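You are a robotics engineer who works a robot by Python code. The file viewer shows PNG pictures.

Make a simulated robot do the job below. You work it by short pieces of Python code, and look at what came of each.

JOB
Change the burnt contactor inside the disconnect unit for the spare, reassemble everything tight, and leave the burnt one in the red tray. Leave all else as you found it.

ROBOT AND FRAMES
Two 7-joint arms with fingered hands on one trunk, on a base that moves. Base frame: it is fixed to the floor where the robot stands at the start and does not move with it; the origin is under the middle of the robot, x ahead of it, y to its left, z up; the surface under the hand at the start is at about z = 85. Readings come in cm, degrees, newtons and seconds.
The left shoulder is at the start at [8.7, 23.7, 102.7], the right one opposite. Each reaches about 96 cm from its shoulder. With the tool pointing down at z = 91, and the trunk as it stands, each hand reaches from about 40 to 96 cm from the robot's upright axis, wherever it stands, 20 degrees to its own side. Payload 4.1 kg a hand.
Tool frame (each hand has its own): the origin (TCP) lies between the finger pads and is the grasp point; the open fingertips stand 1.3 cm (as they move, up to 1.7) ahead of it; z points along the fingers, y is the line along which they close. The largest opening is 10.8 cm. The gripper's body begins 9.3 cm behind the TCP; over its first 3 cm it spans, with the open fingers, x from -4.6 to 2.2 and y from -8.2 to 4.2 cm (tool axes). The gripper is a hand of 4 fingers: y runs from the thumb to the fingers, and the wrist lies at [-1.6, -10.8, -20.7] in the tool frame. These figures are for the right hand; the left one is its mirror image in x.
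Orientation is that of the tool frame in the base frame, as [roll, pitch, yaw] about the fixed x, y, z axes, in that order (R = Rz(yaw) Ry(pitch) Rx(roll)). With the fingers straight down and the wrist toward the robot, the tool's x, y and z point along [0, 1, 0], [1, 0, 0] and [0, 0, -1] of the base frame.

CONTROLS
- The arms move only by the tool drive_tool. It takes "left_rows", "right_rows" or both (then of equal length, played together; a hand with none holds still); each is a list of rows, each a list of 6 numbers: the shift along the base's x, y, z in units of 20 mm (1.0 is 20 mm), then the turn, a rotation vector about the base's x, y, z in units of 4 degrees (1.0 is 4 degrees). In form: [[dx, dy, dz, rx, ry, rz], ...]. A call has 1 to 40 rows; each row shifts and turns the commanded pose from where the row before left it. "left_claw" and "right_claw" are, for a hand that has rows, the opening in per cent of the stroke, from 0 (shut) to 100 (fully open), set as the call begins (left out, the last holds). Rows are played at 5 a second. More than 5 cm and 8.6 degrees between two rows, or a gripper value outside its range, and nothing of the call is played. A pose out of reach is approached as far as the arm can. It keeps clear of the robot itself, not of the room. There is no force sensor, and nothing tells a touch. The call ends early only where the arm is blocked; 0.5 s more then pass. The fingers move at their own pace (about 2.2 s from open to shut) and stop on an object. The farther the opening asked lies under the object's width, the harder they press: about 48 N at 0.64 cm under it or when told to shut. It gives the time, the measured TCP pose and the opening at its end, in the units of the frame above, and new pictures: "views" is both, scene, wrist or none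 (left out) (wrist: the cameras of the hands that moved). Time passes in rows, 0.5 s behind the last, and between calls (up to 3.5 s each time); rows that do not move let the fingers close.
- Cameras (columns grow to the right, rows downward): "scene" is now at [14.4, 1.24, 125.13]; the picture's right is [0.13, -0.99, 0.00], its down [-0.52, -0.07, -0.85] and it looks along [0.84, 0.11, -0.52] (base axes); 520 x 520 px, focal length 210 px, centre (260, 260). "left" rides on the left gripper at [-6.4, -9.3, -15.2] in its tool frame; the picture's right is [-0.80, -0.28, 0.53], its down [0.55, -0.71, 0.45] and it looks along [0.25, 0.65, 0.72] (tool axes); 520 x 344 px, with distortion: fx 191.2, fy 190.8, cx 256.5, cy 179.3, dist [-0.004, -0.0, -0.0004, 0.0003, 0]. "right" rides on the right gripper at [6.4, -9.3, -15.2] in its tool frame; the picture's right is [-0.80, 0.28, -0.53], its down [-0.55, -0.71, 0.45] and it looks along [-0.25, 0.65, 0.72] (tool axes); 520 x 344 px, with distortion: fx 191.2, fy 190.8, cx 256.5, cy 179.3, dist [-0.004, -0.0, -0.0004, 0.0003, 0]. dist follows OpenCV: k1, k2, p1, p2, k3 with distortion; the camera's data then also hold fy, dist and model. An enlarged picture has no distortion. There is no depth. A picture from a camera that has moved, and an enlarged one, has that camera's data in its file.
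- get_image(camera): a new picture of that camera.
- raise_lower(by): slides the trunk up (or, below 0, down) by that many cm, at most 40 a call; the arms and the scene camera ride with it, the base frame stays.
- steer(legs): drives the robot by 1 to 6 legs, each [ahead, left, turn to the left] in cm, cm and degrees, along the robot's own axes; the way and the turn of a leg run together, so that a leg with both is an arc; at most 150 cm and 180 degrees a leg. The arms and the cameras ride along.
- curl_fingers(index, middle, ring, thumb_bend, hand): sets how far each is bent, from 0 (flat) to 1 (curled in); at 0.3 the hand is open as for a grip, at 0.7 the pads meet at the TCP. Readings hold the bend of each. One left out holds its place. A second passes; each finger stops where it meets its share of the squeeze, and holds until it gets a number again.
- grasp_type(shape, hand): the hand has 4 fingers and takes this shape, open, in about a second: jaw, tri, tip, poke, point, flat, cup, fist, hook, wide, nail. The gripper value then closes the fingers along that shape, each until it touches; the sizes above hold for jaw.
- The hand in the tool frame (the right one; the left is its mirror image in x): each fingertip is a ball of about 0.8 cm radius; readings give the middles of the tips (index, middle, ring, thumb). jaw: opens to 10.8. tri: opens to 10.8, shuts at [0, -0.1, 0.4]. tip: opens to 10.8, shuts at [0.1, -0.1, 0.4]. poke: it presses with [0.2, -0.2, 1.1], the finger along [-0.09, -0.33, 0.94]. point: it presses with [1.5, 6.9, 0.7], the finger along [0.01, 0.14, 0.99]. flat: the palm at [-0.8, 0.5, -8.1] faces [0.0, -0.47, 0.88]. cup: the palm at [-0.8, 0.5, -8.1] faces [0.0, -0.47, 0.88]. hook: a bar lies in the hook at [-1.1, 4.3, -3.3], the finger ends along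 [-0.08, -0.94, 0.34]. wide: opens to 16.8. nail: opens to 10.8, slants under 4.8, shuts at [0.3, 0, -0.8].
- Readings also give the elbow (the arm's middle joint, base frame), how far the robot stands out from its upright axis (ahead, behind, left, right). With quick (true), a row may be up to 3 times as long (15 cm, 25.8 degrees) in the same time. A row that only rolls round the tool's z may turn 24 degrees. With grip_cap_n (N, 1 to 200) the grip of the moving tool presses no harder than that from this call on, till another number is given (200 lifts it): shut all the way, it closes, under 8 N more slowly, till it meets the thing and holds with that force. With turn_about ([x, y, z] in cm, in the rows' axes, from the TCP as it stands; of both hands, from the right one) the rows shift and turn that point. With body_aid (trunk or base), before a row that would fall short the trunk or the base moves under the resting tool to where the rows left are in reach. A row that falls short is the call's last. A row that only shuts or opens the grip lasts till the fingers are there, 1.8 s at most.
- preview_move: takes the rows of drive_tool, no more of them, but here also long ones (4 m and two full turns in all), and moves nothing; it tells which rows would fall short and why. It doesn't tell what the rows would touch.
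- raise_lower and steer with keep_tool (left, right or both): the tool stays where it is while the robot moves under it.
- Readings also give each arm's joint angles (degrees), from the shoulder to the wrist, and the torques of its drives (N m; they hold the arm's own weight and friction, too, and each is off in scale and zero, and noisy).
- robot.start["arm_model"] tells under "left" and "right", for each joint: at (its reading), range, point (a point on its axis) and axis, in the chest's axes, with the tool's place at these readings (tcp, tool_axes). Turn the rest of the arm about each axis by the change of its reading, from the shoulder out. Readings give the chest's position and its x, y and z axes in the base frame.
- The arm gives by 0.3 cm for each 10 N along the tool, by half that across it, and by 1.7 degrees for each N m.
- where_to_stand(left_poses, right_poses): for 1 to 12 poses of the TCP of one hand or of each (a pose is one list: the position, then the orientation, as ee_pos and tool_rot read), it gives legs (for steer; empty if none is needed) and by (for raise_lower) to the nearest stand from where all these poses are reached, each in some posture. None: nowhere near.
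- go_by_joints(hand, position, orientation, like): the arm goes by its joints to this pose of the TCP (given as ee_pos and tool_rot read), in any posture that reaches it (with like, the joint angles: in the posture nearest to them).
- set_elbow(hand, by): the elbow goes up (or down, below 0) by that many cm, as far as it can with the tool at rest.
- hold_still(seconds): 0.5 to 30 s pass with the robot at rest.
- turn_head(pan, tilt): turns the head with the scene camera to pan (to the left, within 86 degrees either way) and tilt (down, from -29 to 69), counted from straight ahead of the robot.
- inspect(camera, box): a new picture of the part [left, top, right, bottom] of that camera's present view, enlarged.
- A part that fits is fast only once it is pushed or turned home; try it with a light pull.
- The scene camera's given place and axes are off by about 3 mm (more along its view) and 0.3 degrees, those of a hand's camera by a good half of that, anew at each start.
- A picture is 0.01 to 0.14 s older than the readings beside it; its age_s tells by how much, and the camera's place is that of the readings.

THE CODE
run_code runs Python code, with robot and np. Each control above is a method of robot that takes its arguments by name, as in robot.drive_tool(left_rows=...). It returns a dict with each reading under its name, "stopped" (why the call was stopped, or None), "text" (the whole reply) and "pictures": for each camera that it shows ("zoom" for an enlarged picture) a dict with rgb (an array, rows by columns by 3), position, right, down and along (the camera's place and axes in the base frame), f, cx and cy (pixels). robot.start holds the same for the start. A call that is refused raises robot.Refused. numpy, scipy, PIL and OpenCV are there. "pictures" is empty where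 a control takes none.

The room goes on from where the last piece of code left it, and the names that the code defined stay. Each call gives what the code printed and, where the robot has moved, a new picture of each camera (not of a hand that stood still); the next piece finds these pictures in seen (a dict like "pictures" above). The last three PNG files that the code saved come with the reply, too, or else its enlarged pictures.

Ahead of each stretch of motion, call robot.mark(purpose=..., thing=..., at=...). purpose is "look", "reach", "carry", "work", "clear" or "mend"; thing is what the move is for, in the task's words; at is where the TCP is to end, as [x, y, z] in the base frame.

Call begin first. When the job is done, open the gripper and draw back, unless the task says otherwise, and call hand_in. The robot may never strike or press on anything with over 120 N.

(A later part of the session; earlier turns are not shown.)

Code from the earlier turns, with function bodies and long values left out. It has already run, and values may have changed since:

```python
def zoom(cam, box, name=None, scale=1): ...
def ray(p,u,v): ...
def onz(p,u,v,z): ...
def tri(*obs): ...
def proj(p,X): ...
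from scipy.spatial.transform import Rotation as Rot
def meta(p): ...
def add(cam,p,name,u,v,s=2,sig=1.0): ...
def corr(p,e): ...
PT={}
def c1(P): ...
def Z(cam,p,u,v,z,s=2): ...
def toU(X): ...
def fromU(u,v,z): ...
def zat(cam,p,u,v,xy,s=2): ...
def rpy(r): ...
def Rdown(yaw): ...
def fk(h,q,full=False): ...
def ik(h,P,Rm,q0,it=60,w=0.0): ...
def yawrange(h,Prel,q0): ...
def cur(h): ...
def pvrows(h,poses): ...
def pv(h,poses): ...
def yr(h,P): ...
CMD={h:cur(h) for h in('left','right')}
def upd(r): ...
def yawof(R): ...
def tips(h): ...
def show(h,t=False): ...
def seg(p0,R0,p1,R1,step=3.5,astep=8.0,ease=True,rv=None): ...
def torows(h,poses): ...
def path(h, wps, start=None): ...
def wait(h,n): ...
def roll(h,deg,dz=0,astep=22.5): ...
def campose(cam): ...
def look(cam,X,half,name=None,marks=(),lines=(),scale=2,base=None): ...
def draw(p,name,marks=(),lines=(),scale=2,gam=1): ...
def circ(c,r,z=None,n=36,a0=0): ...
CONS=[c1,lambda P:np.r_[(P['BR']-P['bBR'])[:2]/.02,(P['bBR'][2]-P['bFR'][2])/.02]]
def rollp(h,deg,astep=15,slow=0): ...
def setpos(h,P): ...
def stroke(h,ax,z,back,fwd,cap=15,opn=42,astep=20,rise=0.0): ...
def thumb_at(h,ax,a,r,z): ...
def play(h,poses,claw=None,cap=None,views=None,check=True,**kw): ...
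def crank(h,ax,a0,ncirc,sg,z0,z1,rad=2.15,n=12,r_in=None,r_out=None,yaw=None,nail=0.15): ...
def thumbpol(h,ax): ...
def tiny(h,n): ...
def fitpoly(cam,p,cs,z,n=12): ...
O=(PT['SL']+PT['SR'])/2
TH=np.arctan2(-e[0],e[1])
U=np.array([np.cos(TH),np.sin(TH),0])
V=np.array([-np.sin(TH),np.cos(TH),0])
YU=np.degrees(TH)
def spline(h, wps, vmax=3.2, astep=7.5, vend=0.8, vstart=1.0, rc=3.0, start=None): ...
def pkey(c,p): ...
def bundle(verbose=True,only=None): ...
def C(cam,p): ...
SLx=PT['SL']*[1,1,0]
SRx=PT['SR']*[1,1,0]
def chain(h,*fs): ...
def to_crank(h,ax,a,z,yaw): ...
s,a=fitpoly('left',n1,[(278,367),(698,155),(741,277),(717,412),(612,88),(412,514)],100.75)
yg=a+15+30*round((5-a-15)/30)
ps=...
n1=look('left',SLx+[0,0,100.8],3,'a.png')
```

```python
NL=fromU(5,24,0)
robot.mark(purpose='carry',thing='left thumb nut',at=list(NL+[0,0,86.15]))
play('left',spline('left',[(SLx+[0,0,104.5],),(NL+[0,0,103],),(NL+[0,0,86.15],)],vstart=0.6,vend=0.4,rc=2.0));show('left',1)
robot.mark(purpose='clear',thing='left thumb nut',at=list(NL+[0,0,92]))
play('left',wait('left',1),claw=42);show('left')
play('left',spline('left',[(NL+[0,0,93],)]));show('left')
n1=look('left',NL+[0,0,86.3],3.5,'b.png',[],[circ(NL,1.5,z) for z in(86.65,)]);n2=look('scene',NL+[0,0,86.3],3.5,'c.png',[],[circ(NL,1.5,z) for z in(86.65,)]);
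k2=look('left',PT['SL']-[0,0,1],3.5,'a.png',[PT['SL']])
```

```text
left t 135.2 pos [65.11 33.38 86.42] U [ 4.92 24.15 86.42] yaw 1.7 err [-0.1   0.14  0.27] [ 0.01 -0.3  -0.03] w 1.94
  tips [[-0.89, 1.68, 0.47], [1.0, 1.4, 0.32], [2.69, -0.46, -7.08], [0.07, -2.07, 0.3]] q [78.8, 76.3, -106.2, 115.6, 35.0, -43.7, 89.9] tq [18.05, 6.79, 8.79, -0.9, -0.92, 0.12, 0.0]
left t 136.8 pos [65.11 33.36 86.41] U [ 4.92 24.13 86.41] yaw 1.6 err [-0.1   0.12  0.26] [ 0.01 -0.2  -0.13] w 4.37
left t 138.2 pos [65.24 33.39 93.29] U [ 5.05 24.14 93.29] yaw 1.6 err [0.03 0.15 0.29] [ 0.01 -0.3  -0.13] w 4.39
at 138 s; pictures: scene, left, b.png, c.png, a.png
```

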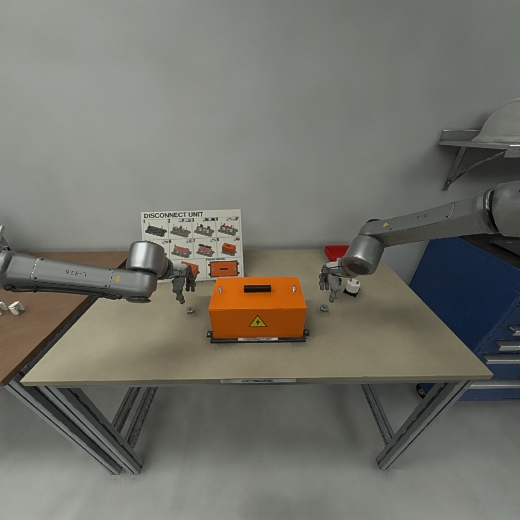

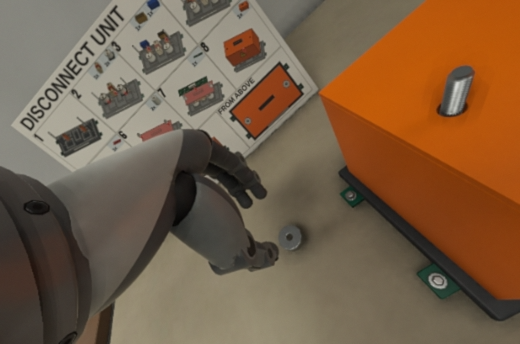

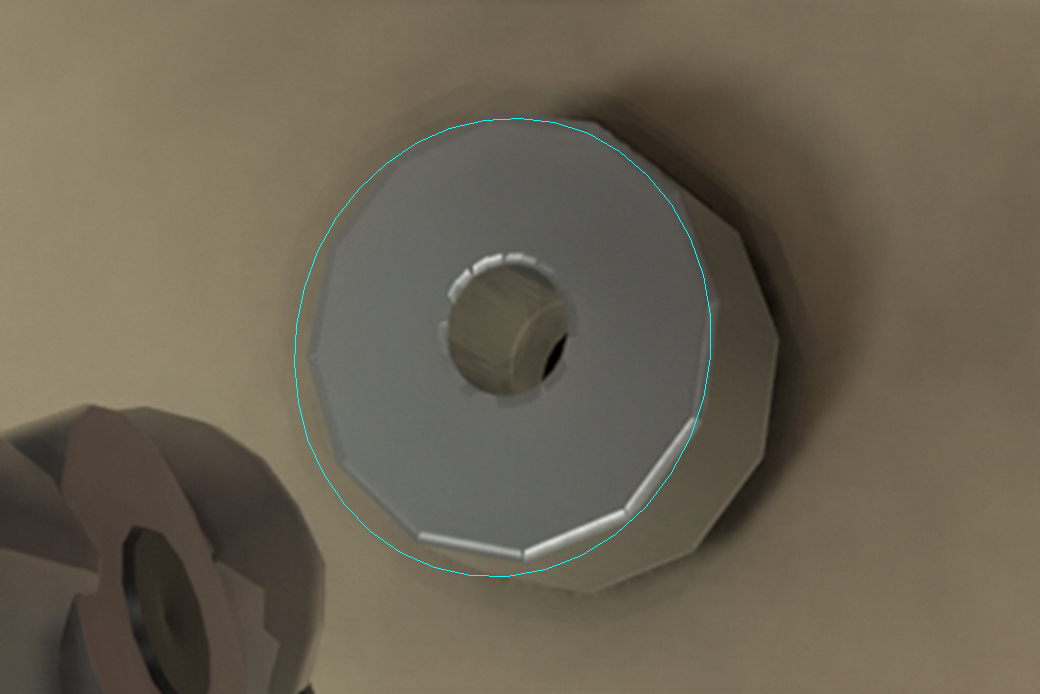

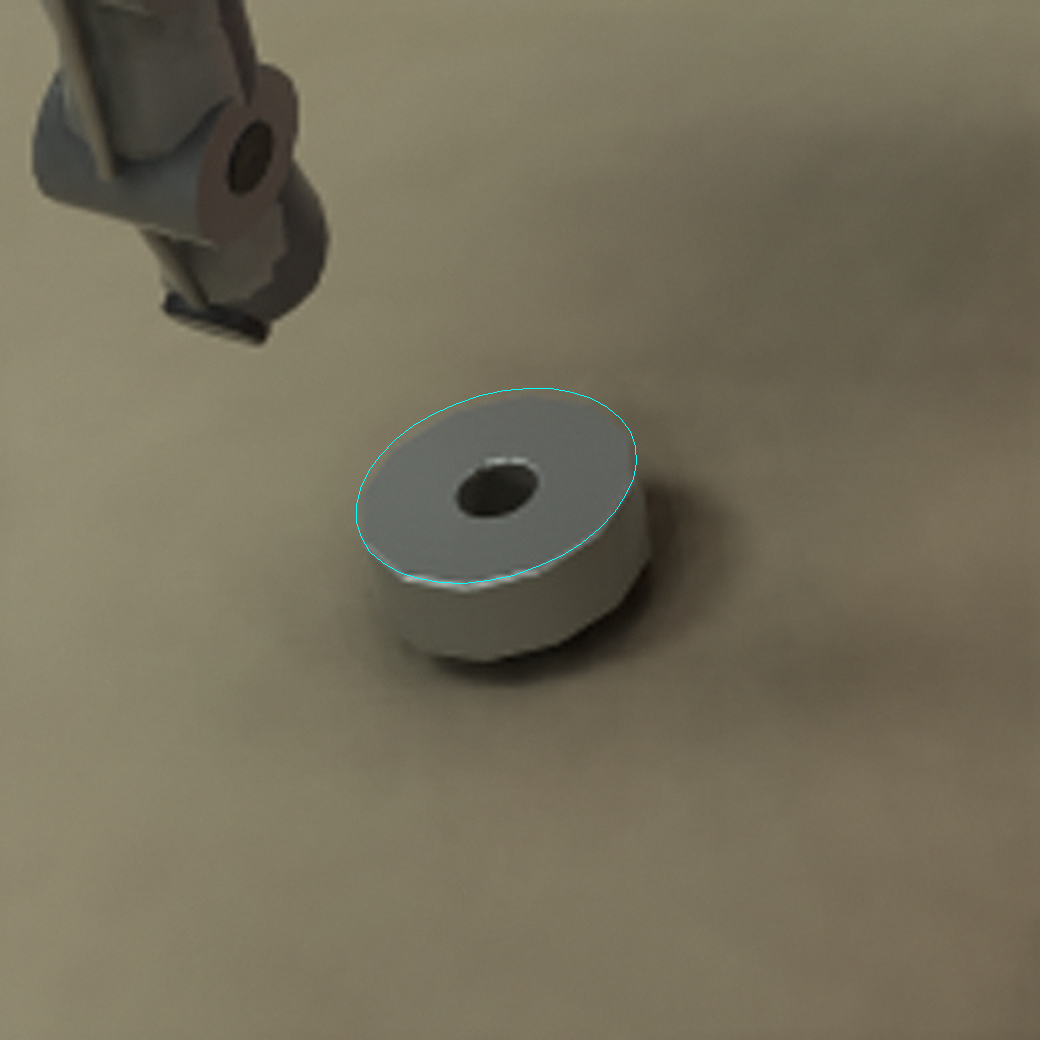

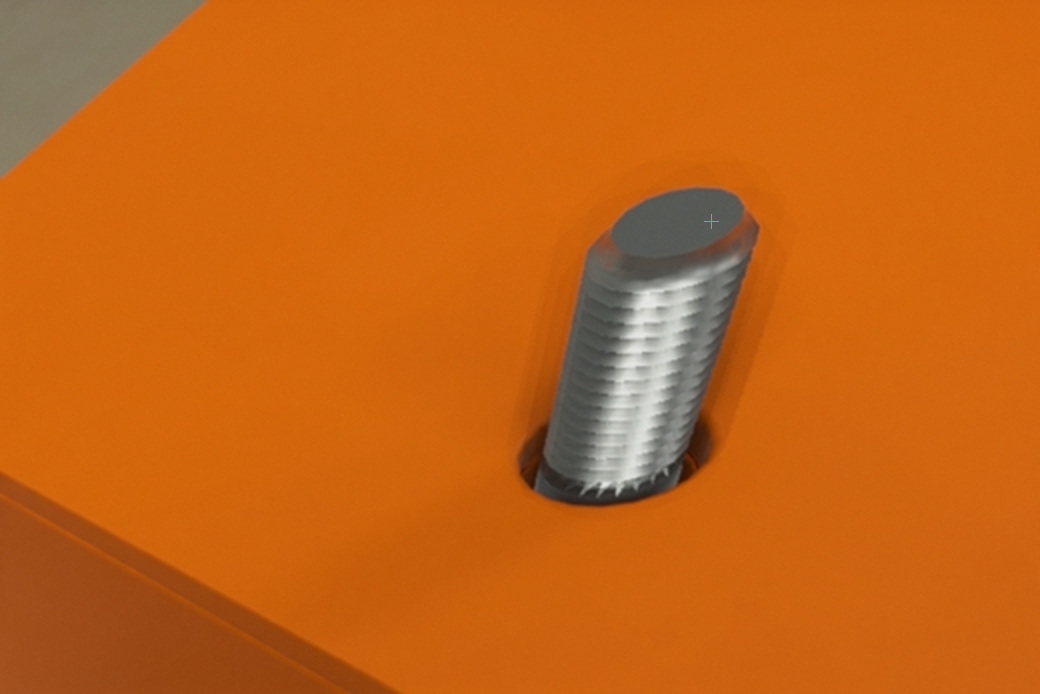

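```python
add('left',k2,'SL',678,222,sig=2);add('left',n1,'NL',510,329,sig=2);add('scene',n2,'NL',497,489,sig=2)
CONS.append(lambda P:(P['NL'][2]-P['NR'][2])/.02)
bundle(only=['SL','SR','NL','NR','FL'])
def setframe():
    global O,TH,U,V,YU,SLx,SRx
    O=(PT['SL']+PT['SR'])/2;e=PT['SL']-PT['SR'];TH=np.arctan2(-e[0],e[1]);YU=np.degrees(TH)
    U=np.array([np.cos(TH),np.sin(TH),0]);V=np.array([-np.sin(TH),np.cos(TH),0]);SLx=PT['SL']*[1,1,0];SRx=PT['SR']*[1,1,0];print('frame',O,YU)
setframe()
def fold(h,d,rv=(0,0,0)): CMD[h]=(CMD[h][0]+np.array(d),Rot.from_rotvec(np.radians(rv))*CMD[h][1])
fold('left',[-0.07,0.11,0.27],[0.0,-0.27,-0.1]);fold('right',[-0.08,0.05,0.08])
print(pv('left',[(fromU(0,0,100),Rdown(YU)),(fromU(0,0,117),Rdown(YU)),(fromU(9,42,117),Rdown(YU)),(fromU(9,42,98.5),Rdown(YU)),(fromU(-7,42,87),Rdown(YU))]))
robot.mark(purpose='reach',thing='cover',at=list(fromU(0,0,99.9)))
play('left',spline('left',[(NL+[0,0,105.5],),(fromU(0,0,105),YU),(fromU(0,0,102.6),)],rc=3),claw=36);show('left',1)
def box(u0,u1,v0,v1,z): return [fromU(u0,v0,z),fromU(u1,v0,z),fromU(u1,v1,z),fromU(u0,v1,z),fromU(u0,v0,z)]
h1=look('left',fromU(0,0,99.5),7,'a.png',[],[box(-.7,.7,-4.1,4.1,100.48),box(-.7,.7,-4.1,4.1,98.48)])
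h2=look('scene',fromU(0,0,99.5),7,'b.png',[],[box(-.7,.7,-4.1,4.1,100.48),box(-.7,.7,-4.1,4.1,98.48)])
```

```text
cost 19.0 dof 75
scene [-0.08 -0.04  0.07  0.11 -0.35  0.24] [0.13 0.15 0.13 0.13 0.11 0.07]
right [ 0.06 -0.07  0.08  0.09  0.2  -0.09] [0.08 0.07 0.11 0.11 0.11 0.11]
left [ 0.09 -0.02  0.02  0.07 -0.07 -0.06] [0.08 0.08 0.1  0.12 0.11 0.12]
FL [54.4  21.12 98.49] U [-7.43 13.53 98.49] [0.05 0.05 0.12]
NL [65.06 33.1  86.79] U [ 4.83 23.88 86.79] [0.11 0.1  0.22]
NR [ 71.8  -13.97  86.79] U [  4.8  -23.67  86.79] [0.11 0.07 0.22]
SL [ 62.07  19.82 100.55] U [ -0.01  11.16 100.55] [0.05 0.05 0.12]
SR [ 65.2   -2.32 100.55] U [ -0.07 -11.2  100.55] [0.04 0.04 0.12]
frame [ 63.64   8.75 100.55] 8.035006858415509
(None, 'every row is in reach')
left t 141.6 pos [ 63.83   8.81 102.8 ] U [  0.2    0.03 102.8 ] yaw 7.9 err [0.19 0.06 0.2 ] [ 0.3   0.04 -0.14] w 3.78
  tips [[-0.9, 2.68, 0.4], [0.88, 2.68, 0.49], [2.71, -0.84, -5.89], [0.26, -2.82, 0.27]] q [104.8, 53.2, -99.6, 122.2, 62.1, -72.5, 106.5] tq [20.84, 5.46, 8.69, -2.86, -1.36, -0.19, 0.11]
at 142 s; pictures: scene, left, a.png, b.png
```

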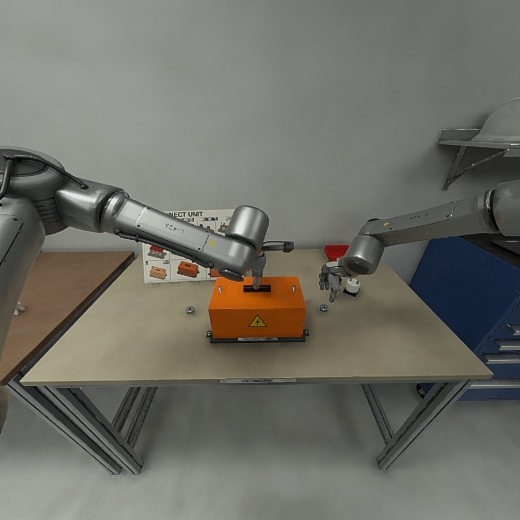

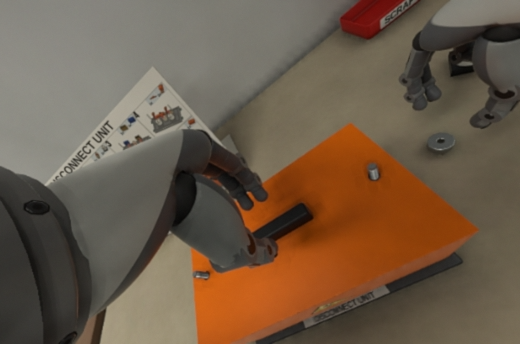

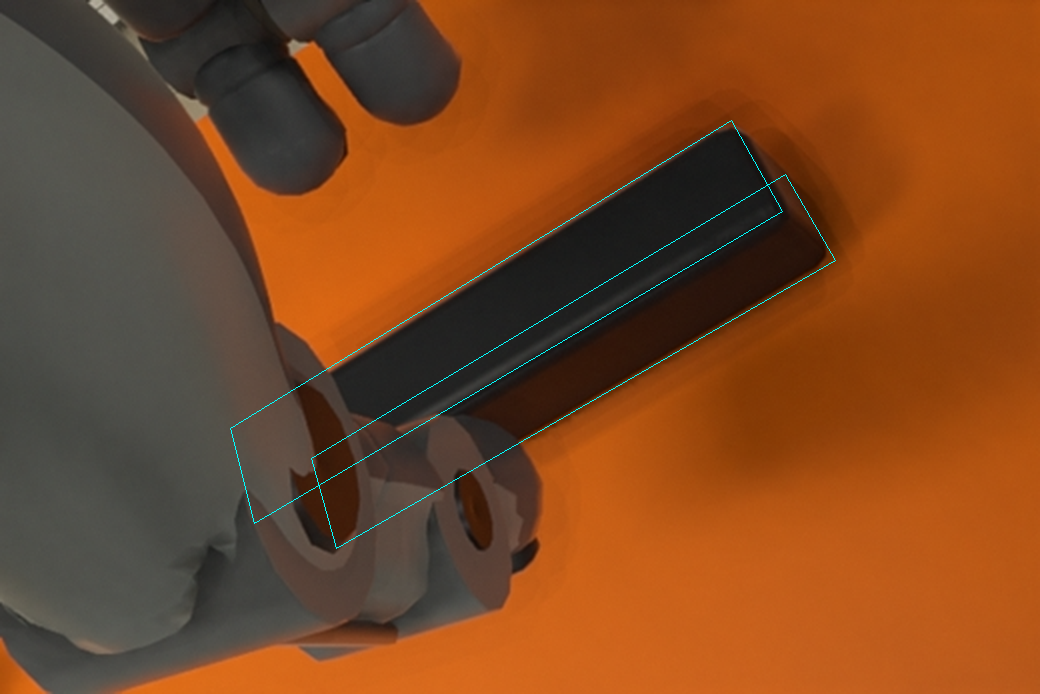

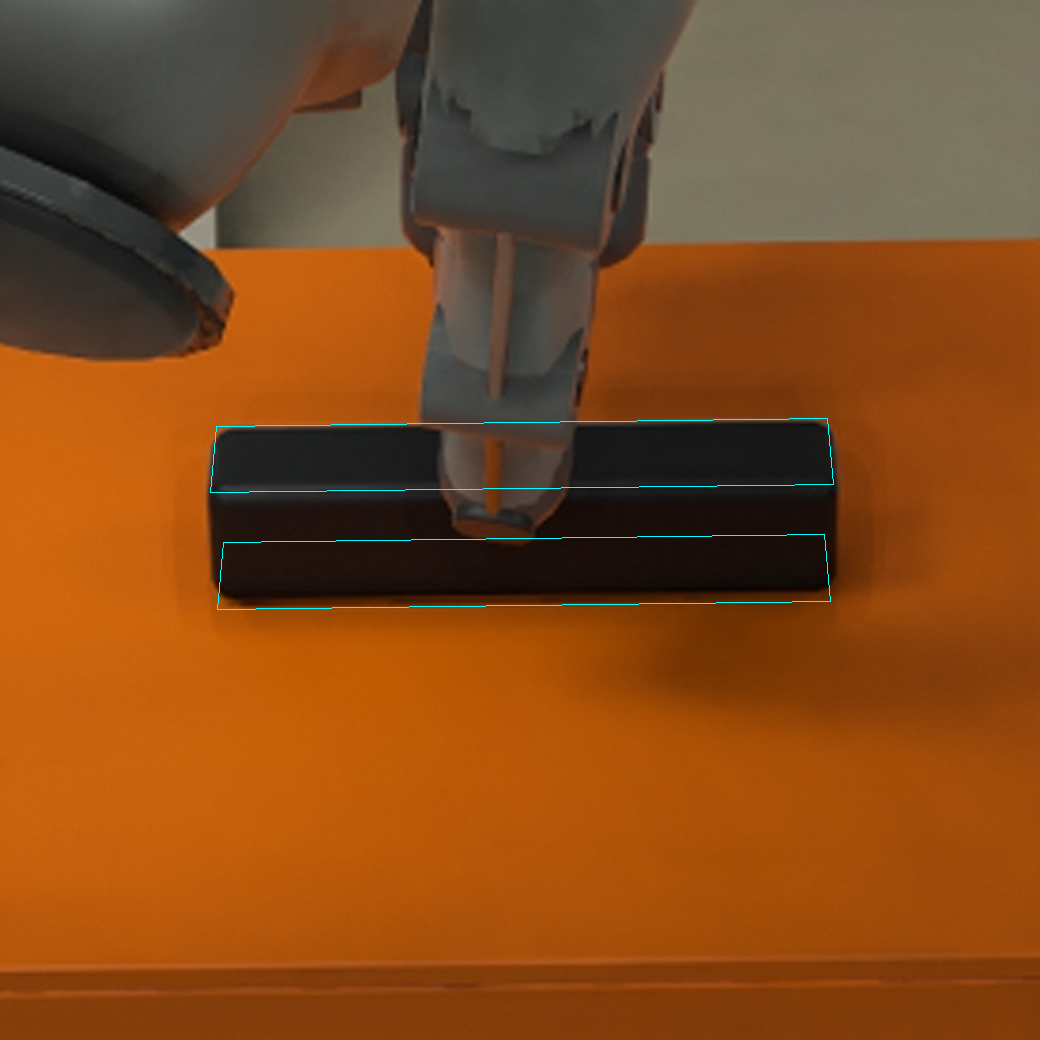

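```python
print('right cam',toU(campose('right')['position']))
zoom('scene',[290,235,380,325],'a.png',2)
fold('left',[0.12,0.04,0.12],[0.2,0,-0.1])
play('left',spline('left',[(fromU(0,0,99.95),YU)],vend=0.5));show('left')
play('left',wait('left',1),claw=0,cap=35);show('left',1)
h1=look('left',fromU(0,0,99.5),7,'b.png',[],[box(-.7,.7,-4.1,4.1,100.48)])
h2=look('left',fromU(0,-9,99.5),7,'c.png',[PT['SR'],PT['BR'],PT['FR']])
```

```text
right cam [ -4.61 -17.91 108.36]
left t 142.8 pos [63.65  8.51 99.82] U [-0.02 -0.24 99.82] yaw 8.0 err [ 0.01 -0.24 -0.13] [-0.2  -0.03 -0.04] w 3.78
left t 144.7 pos [63.67  8.55 99.87] U [ 0.   -0.21 99.87] yaw 8.1 err [ 0.03 -0.2  -0.08] [-0.2  -0.03  0.06] w 0.66
  tips [[-1.09, 0.99, 0.54], [0.66, 1.05, 0.32], [2.62, -0.76, -6.39], [0.01, -1.56, 0.26]] q [102.6, 52.2, -101.6, 122.5, 58.1, -71.3, 109.5] tq [21.49, 3.75, 8.64, -2.22, -1.06, 0.01, -0.11]
at 145 s; pictures: scene, left, a.png, b.png, c.png
```

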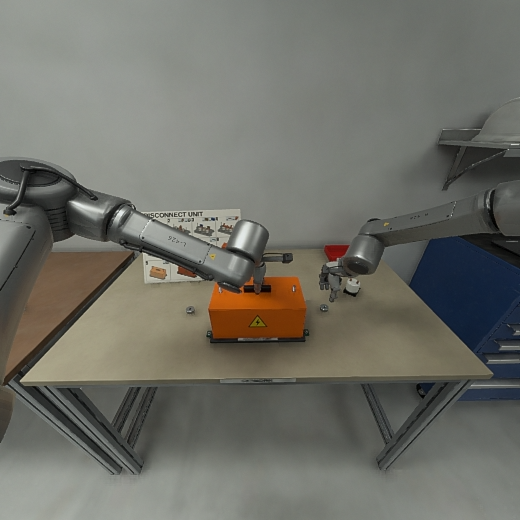

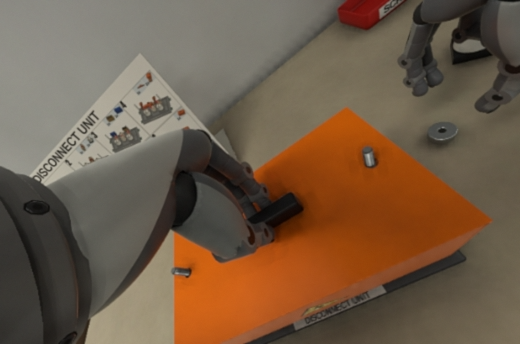

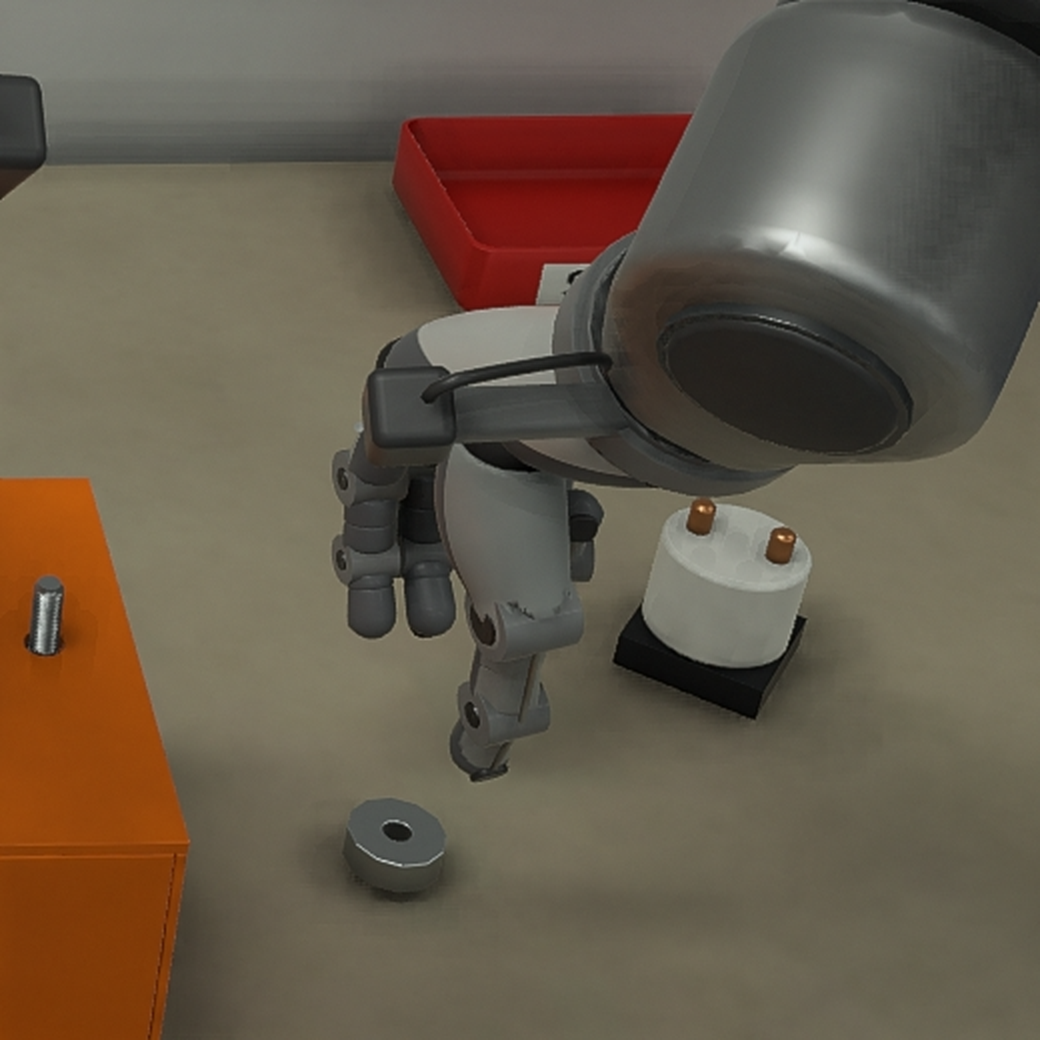

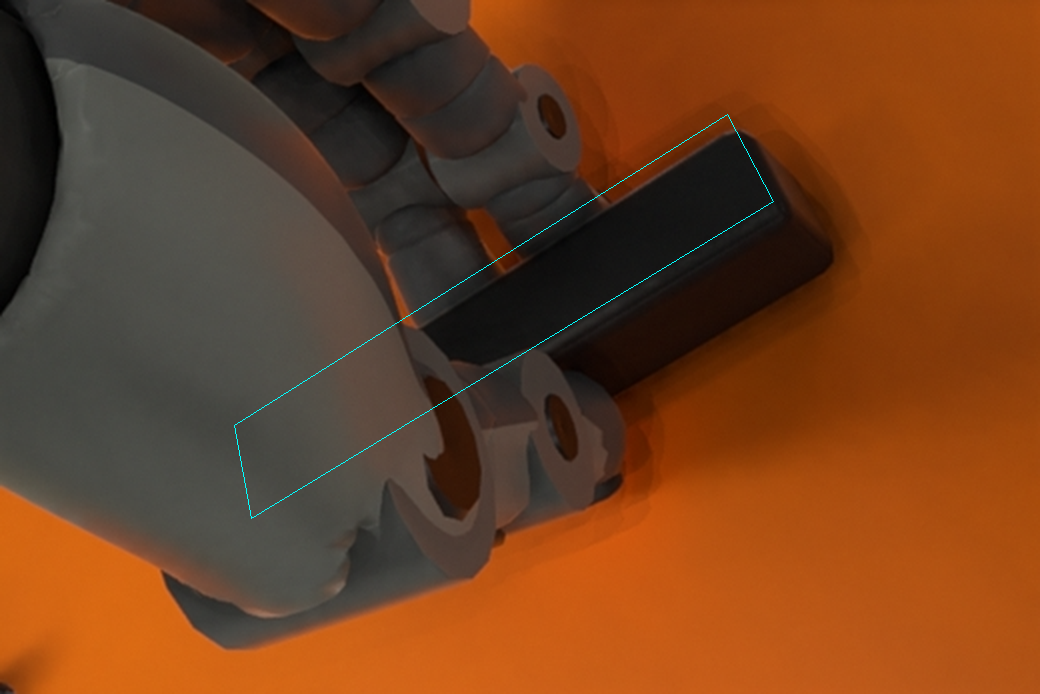

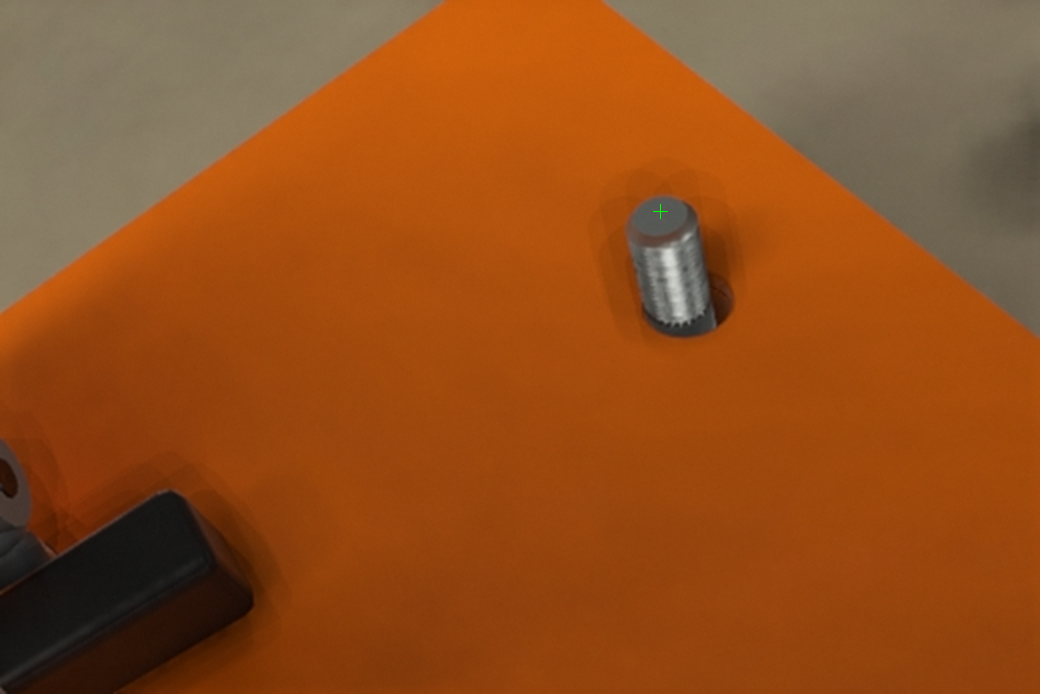

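```python
robot.mark(purpose='carry',thing='cover',at=list(fromU(9,42,98.7)))
COV0=CMD['left']
play('left',spline('left',[(fromU(0,0,104),)],vstart=0.35,vmax=1.0));show('left',1)
dz=104-99.95
h2=look('scene',fromU(0,0,95),19,'a.png',[],[box(-7.4,7.4,-13.56,13.56,98.49+dz),box(-7.4,-7.4,-13.56,13.56,86.34+dz)])
h1=look('left',fromU(0,-9,102.5),9,'b.png',[PT['SR']],[circ(SRx,.55,98.49+dz)])
```

```text
left t 146.4 pos [ 63.52   8.54 103.88] U [ -0.15  -0.2  103.88] yaw 8.1 err [-0.12 -0.21 -0.12] [-0.3  -0.04  0.06] w 0.73
  tips [[-0.99, 1.16, 0.5], [1.3, 1.08, 0.27], [2.7, -0.49, -7.14], [0.01, -1.56, 0.26]] q [105.9, 53.7, -98.9, 122.7, 63.6, -72.7, 106.4] tq [23.07, 4.83, 10.5, -3.57, -1.79, -0.06, 0.2]
at 146 s; pictures: scene, left, a.png, b.png
```

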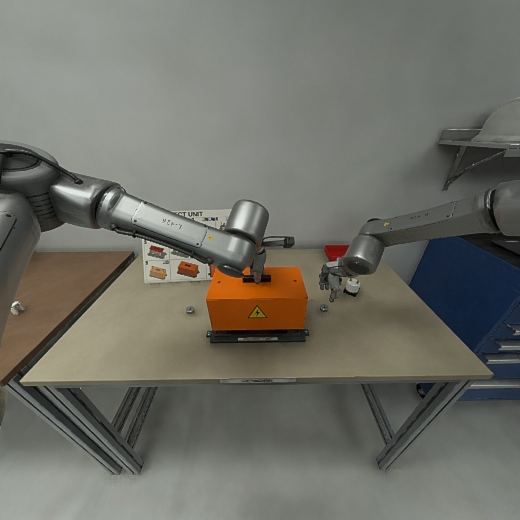

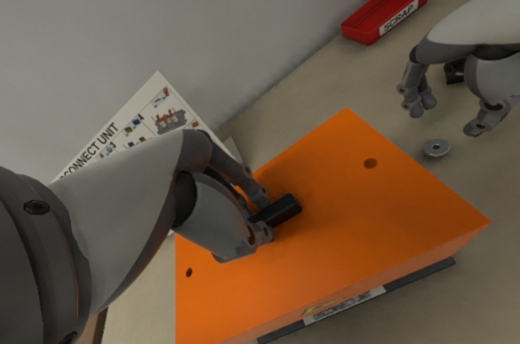

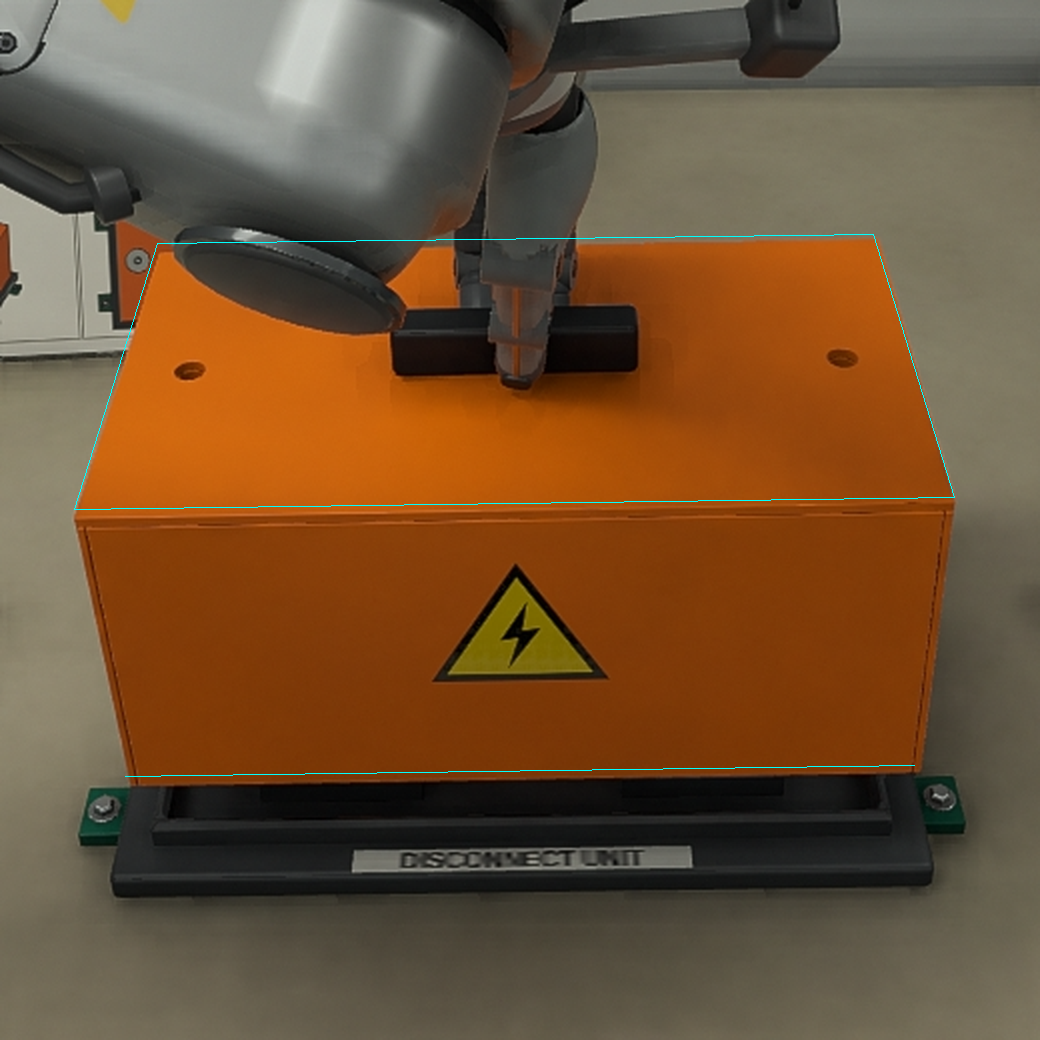

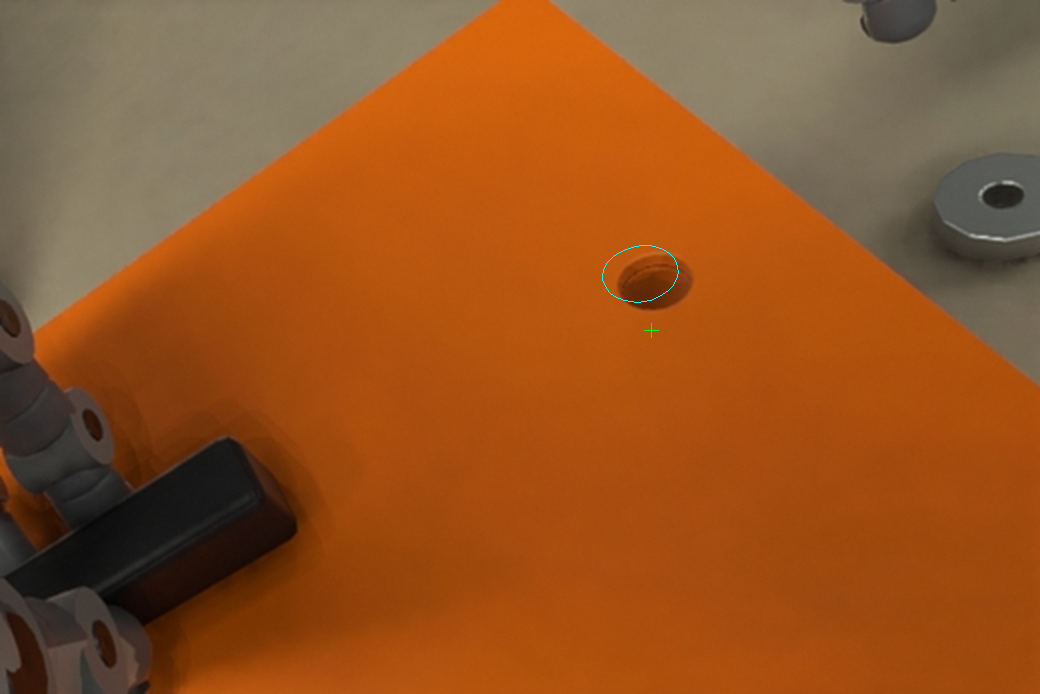

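```python
play('left',spline('left',[(fromU(0,0,118.5),),(fromU(9,42,116),),(fromU(9,42,99.8),)],vmax=2.6,vend=0.6,rc=2.0));show('left',1)
h2=look('scene',fromU(9,42,93),19,'a.png',[],[box(9-7.4,9+7.4,42-13.56,42+13.56,98.49-.15),box(9-7.4,9-7.4,42-13.56,42+13.56,86.34-.15)])
h3=look('scene',fromU(0,0,92),17,'b.png',[PT['SL'],PT['SR']])
```

```text
left t 154.1 pos [66.71 51.67 99.8 ] U [ 9.04 42.07 99.8 ] yaw 8.2 err [0.03 0.07 0.  ] [-0.31  0.06  0.16] w 0.6
  tips [[-1.0, 0.96, 0.49], [0.75, 1.2, 0.41], [2.7, -0.49, -7.14], [0.01, -1.56, 0.26]] q [89.7, 91.5, -103.0, 104.7, 71.3, -41.1, 53.0] tq [18.52, 5.06, 11.6, -3.28, -1.26, 0.81, 0.18]
at 154 s; pictures: scene, left, a.png, b.png
```

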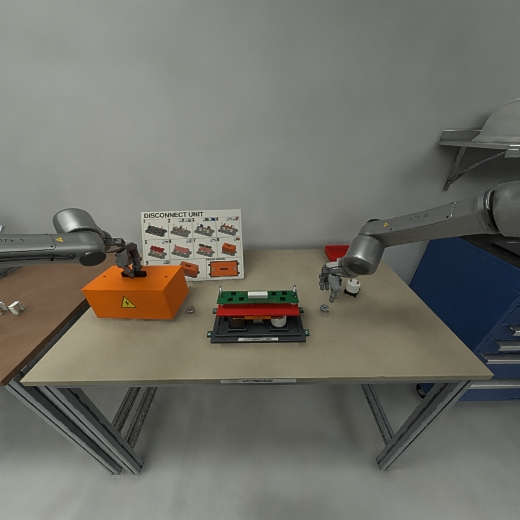

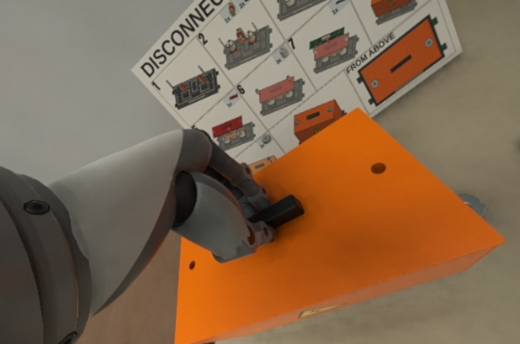

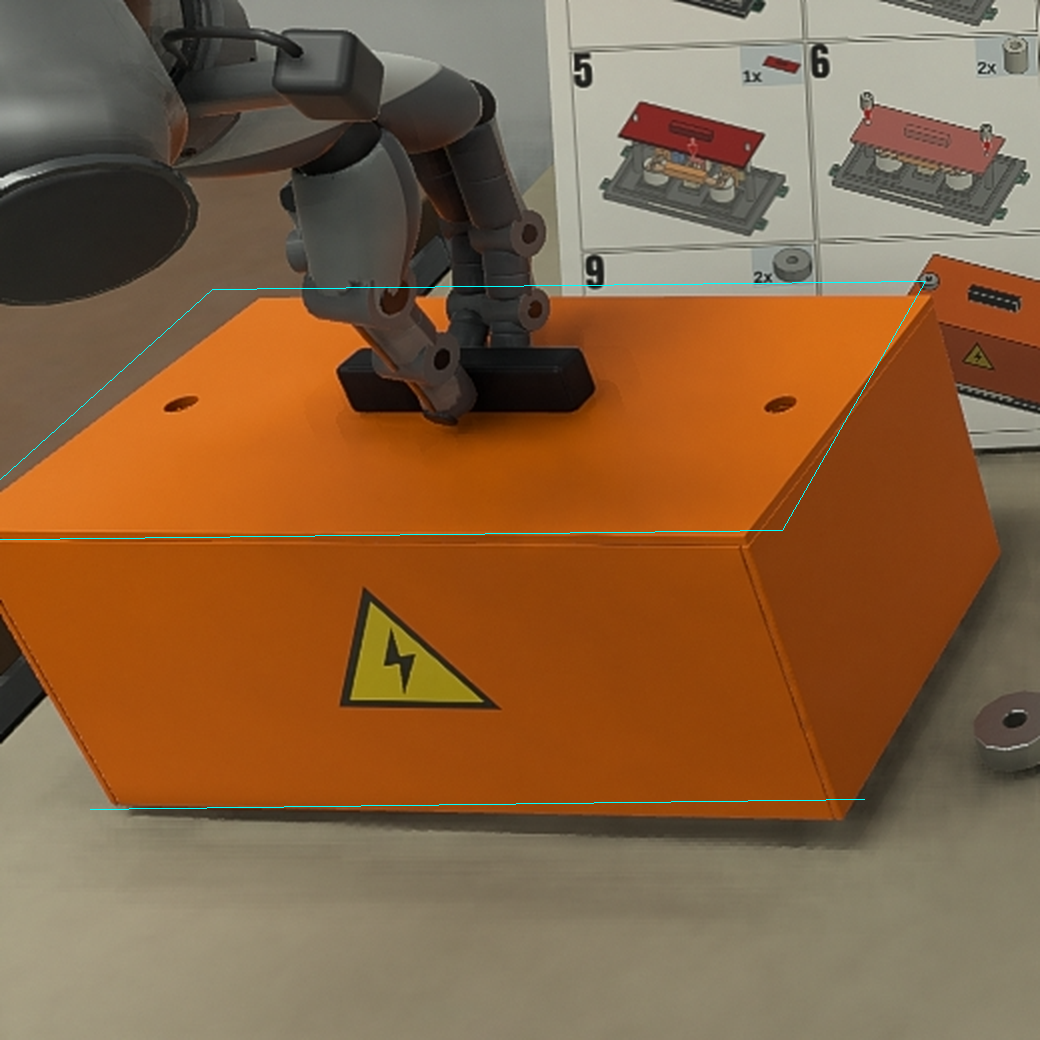

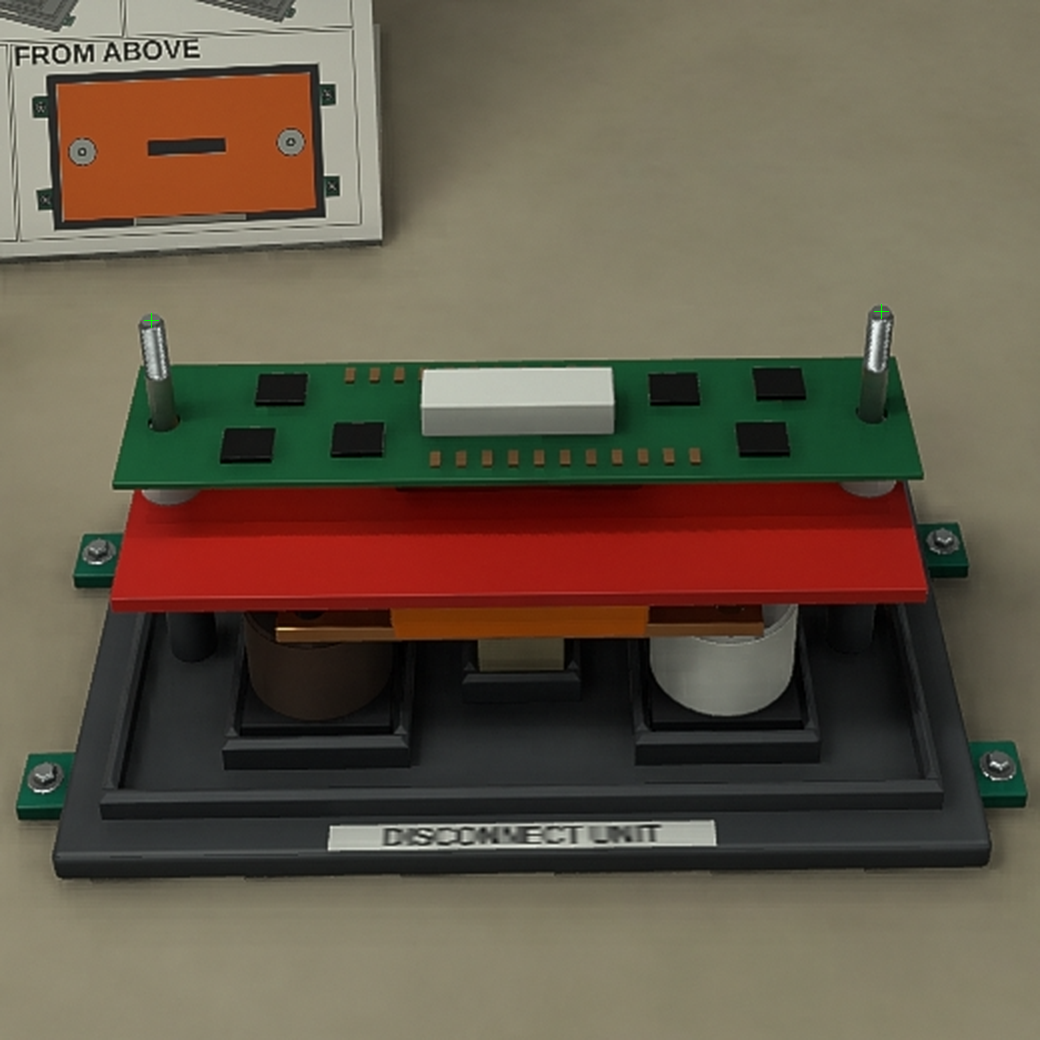

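```python
play('left',path('left',[(fromU(9,42,98.6),YU+5,0.4)]));show('left',1)
robot.mark(purpose='clear',thing='cover',at=list(fromU(9,42,104)))
play('left',wait('left',1),claw=36);show('left')
play('left',spline('left',[(fromU(8,40,104.5),YU)]));show('left')
p1=look('scene',fromU(0,0,96),7,'a.png');p2=look('right',fromU(0,-8,95),9,'b.png');p3=look('scene',fromU(0,-10,96),6,'c.png')
```

```text
left t 155.6 pos [66.44 51.66 98.72] U [ 8.77 42.09 98.72] yaw 13.2 err [-0.24  0.06  0.12] [-0.37 -0.19  0.17] w 0.68
  tips [[-0.85, 0.97, 0.52], [0.99, 1.07, 0.31], [2.7, -0.49, -7.14], [0.01, -1.56, 0.26]] q [88.2, 91.2, -103.0, 105.8, 66.1, -42.9, 61.6] tq [17.23, 4.61, 10.15, -3.06, -0.94, 0.56, 0.11]
left t 157.1 pos [66.52 51.69 98.65] U [ 8.86 42.11 98.65] yaw 13.3 err [-0.16  0.09  0.05] [-0.44  0.1   0.26] w 3.88
left t 158.6 pos [ 65.71  49.27 104.54] U [  7.72  39.83 104.54] yaw 8.3 err [-0.26 -0.21  0.04] [-0.11  0.08  0.26] w 3.89
at 159 s; pictures: scene, left, a.png, b.png, c.png
```

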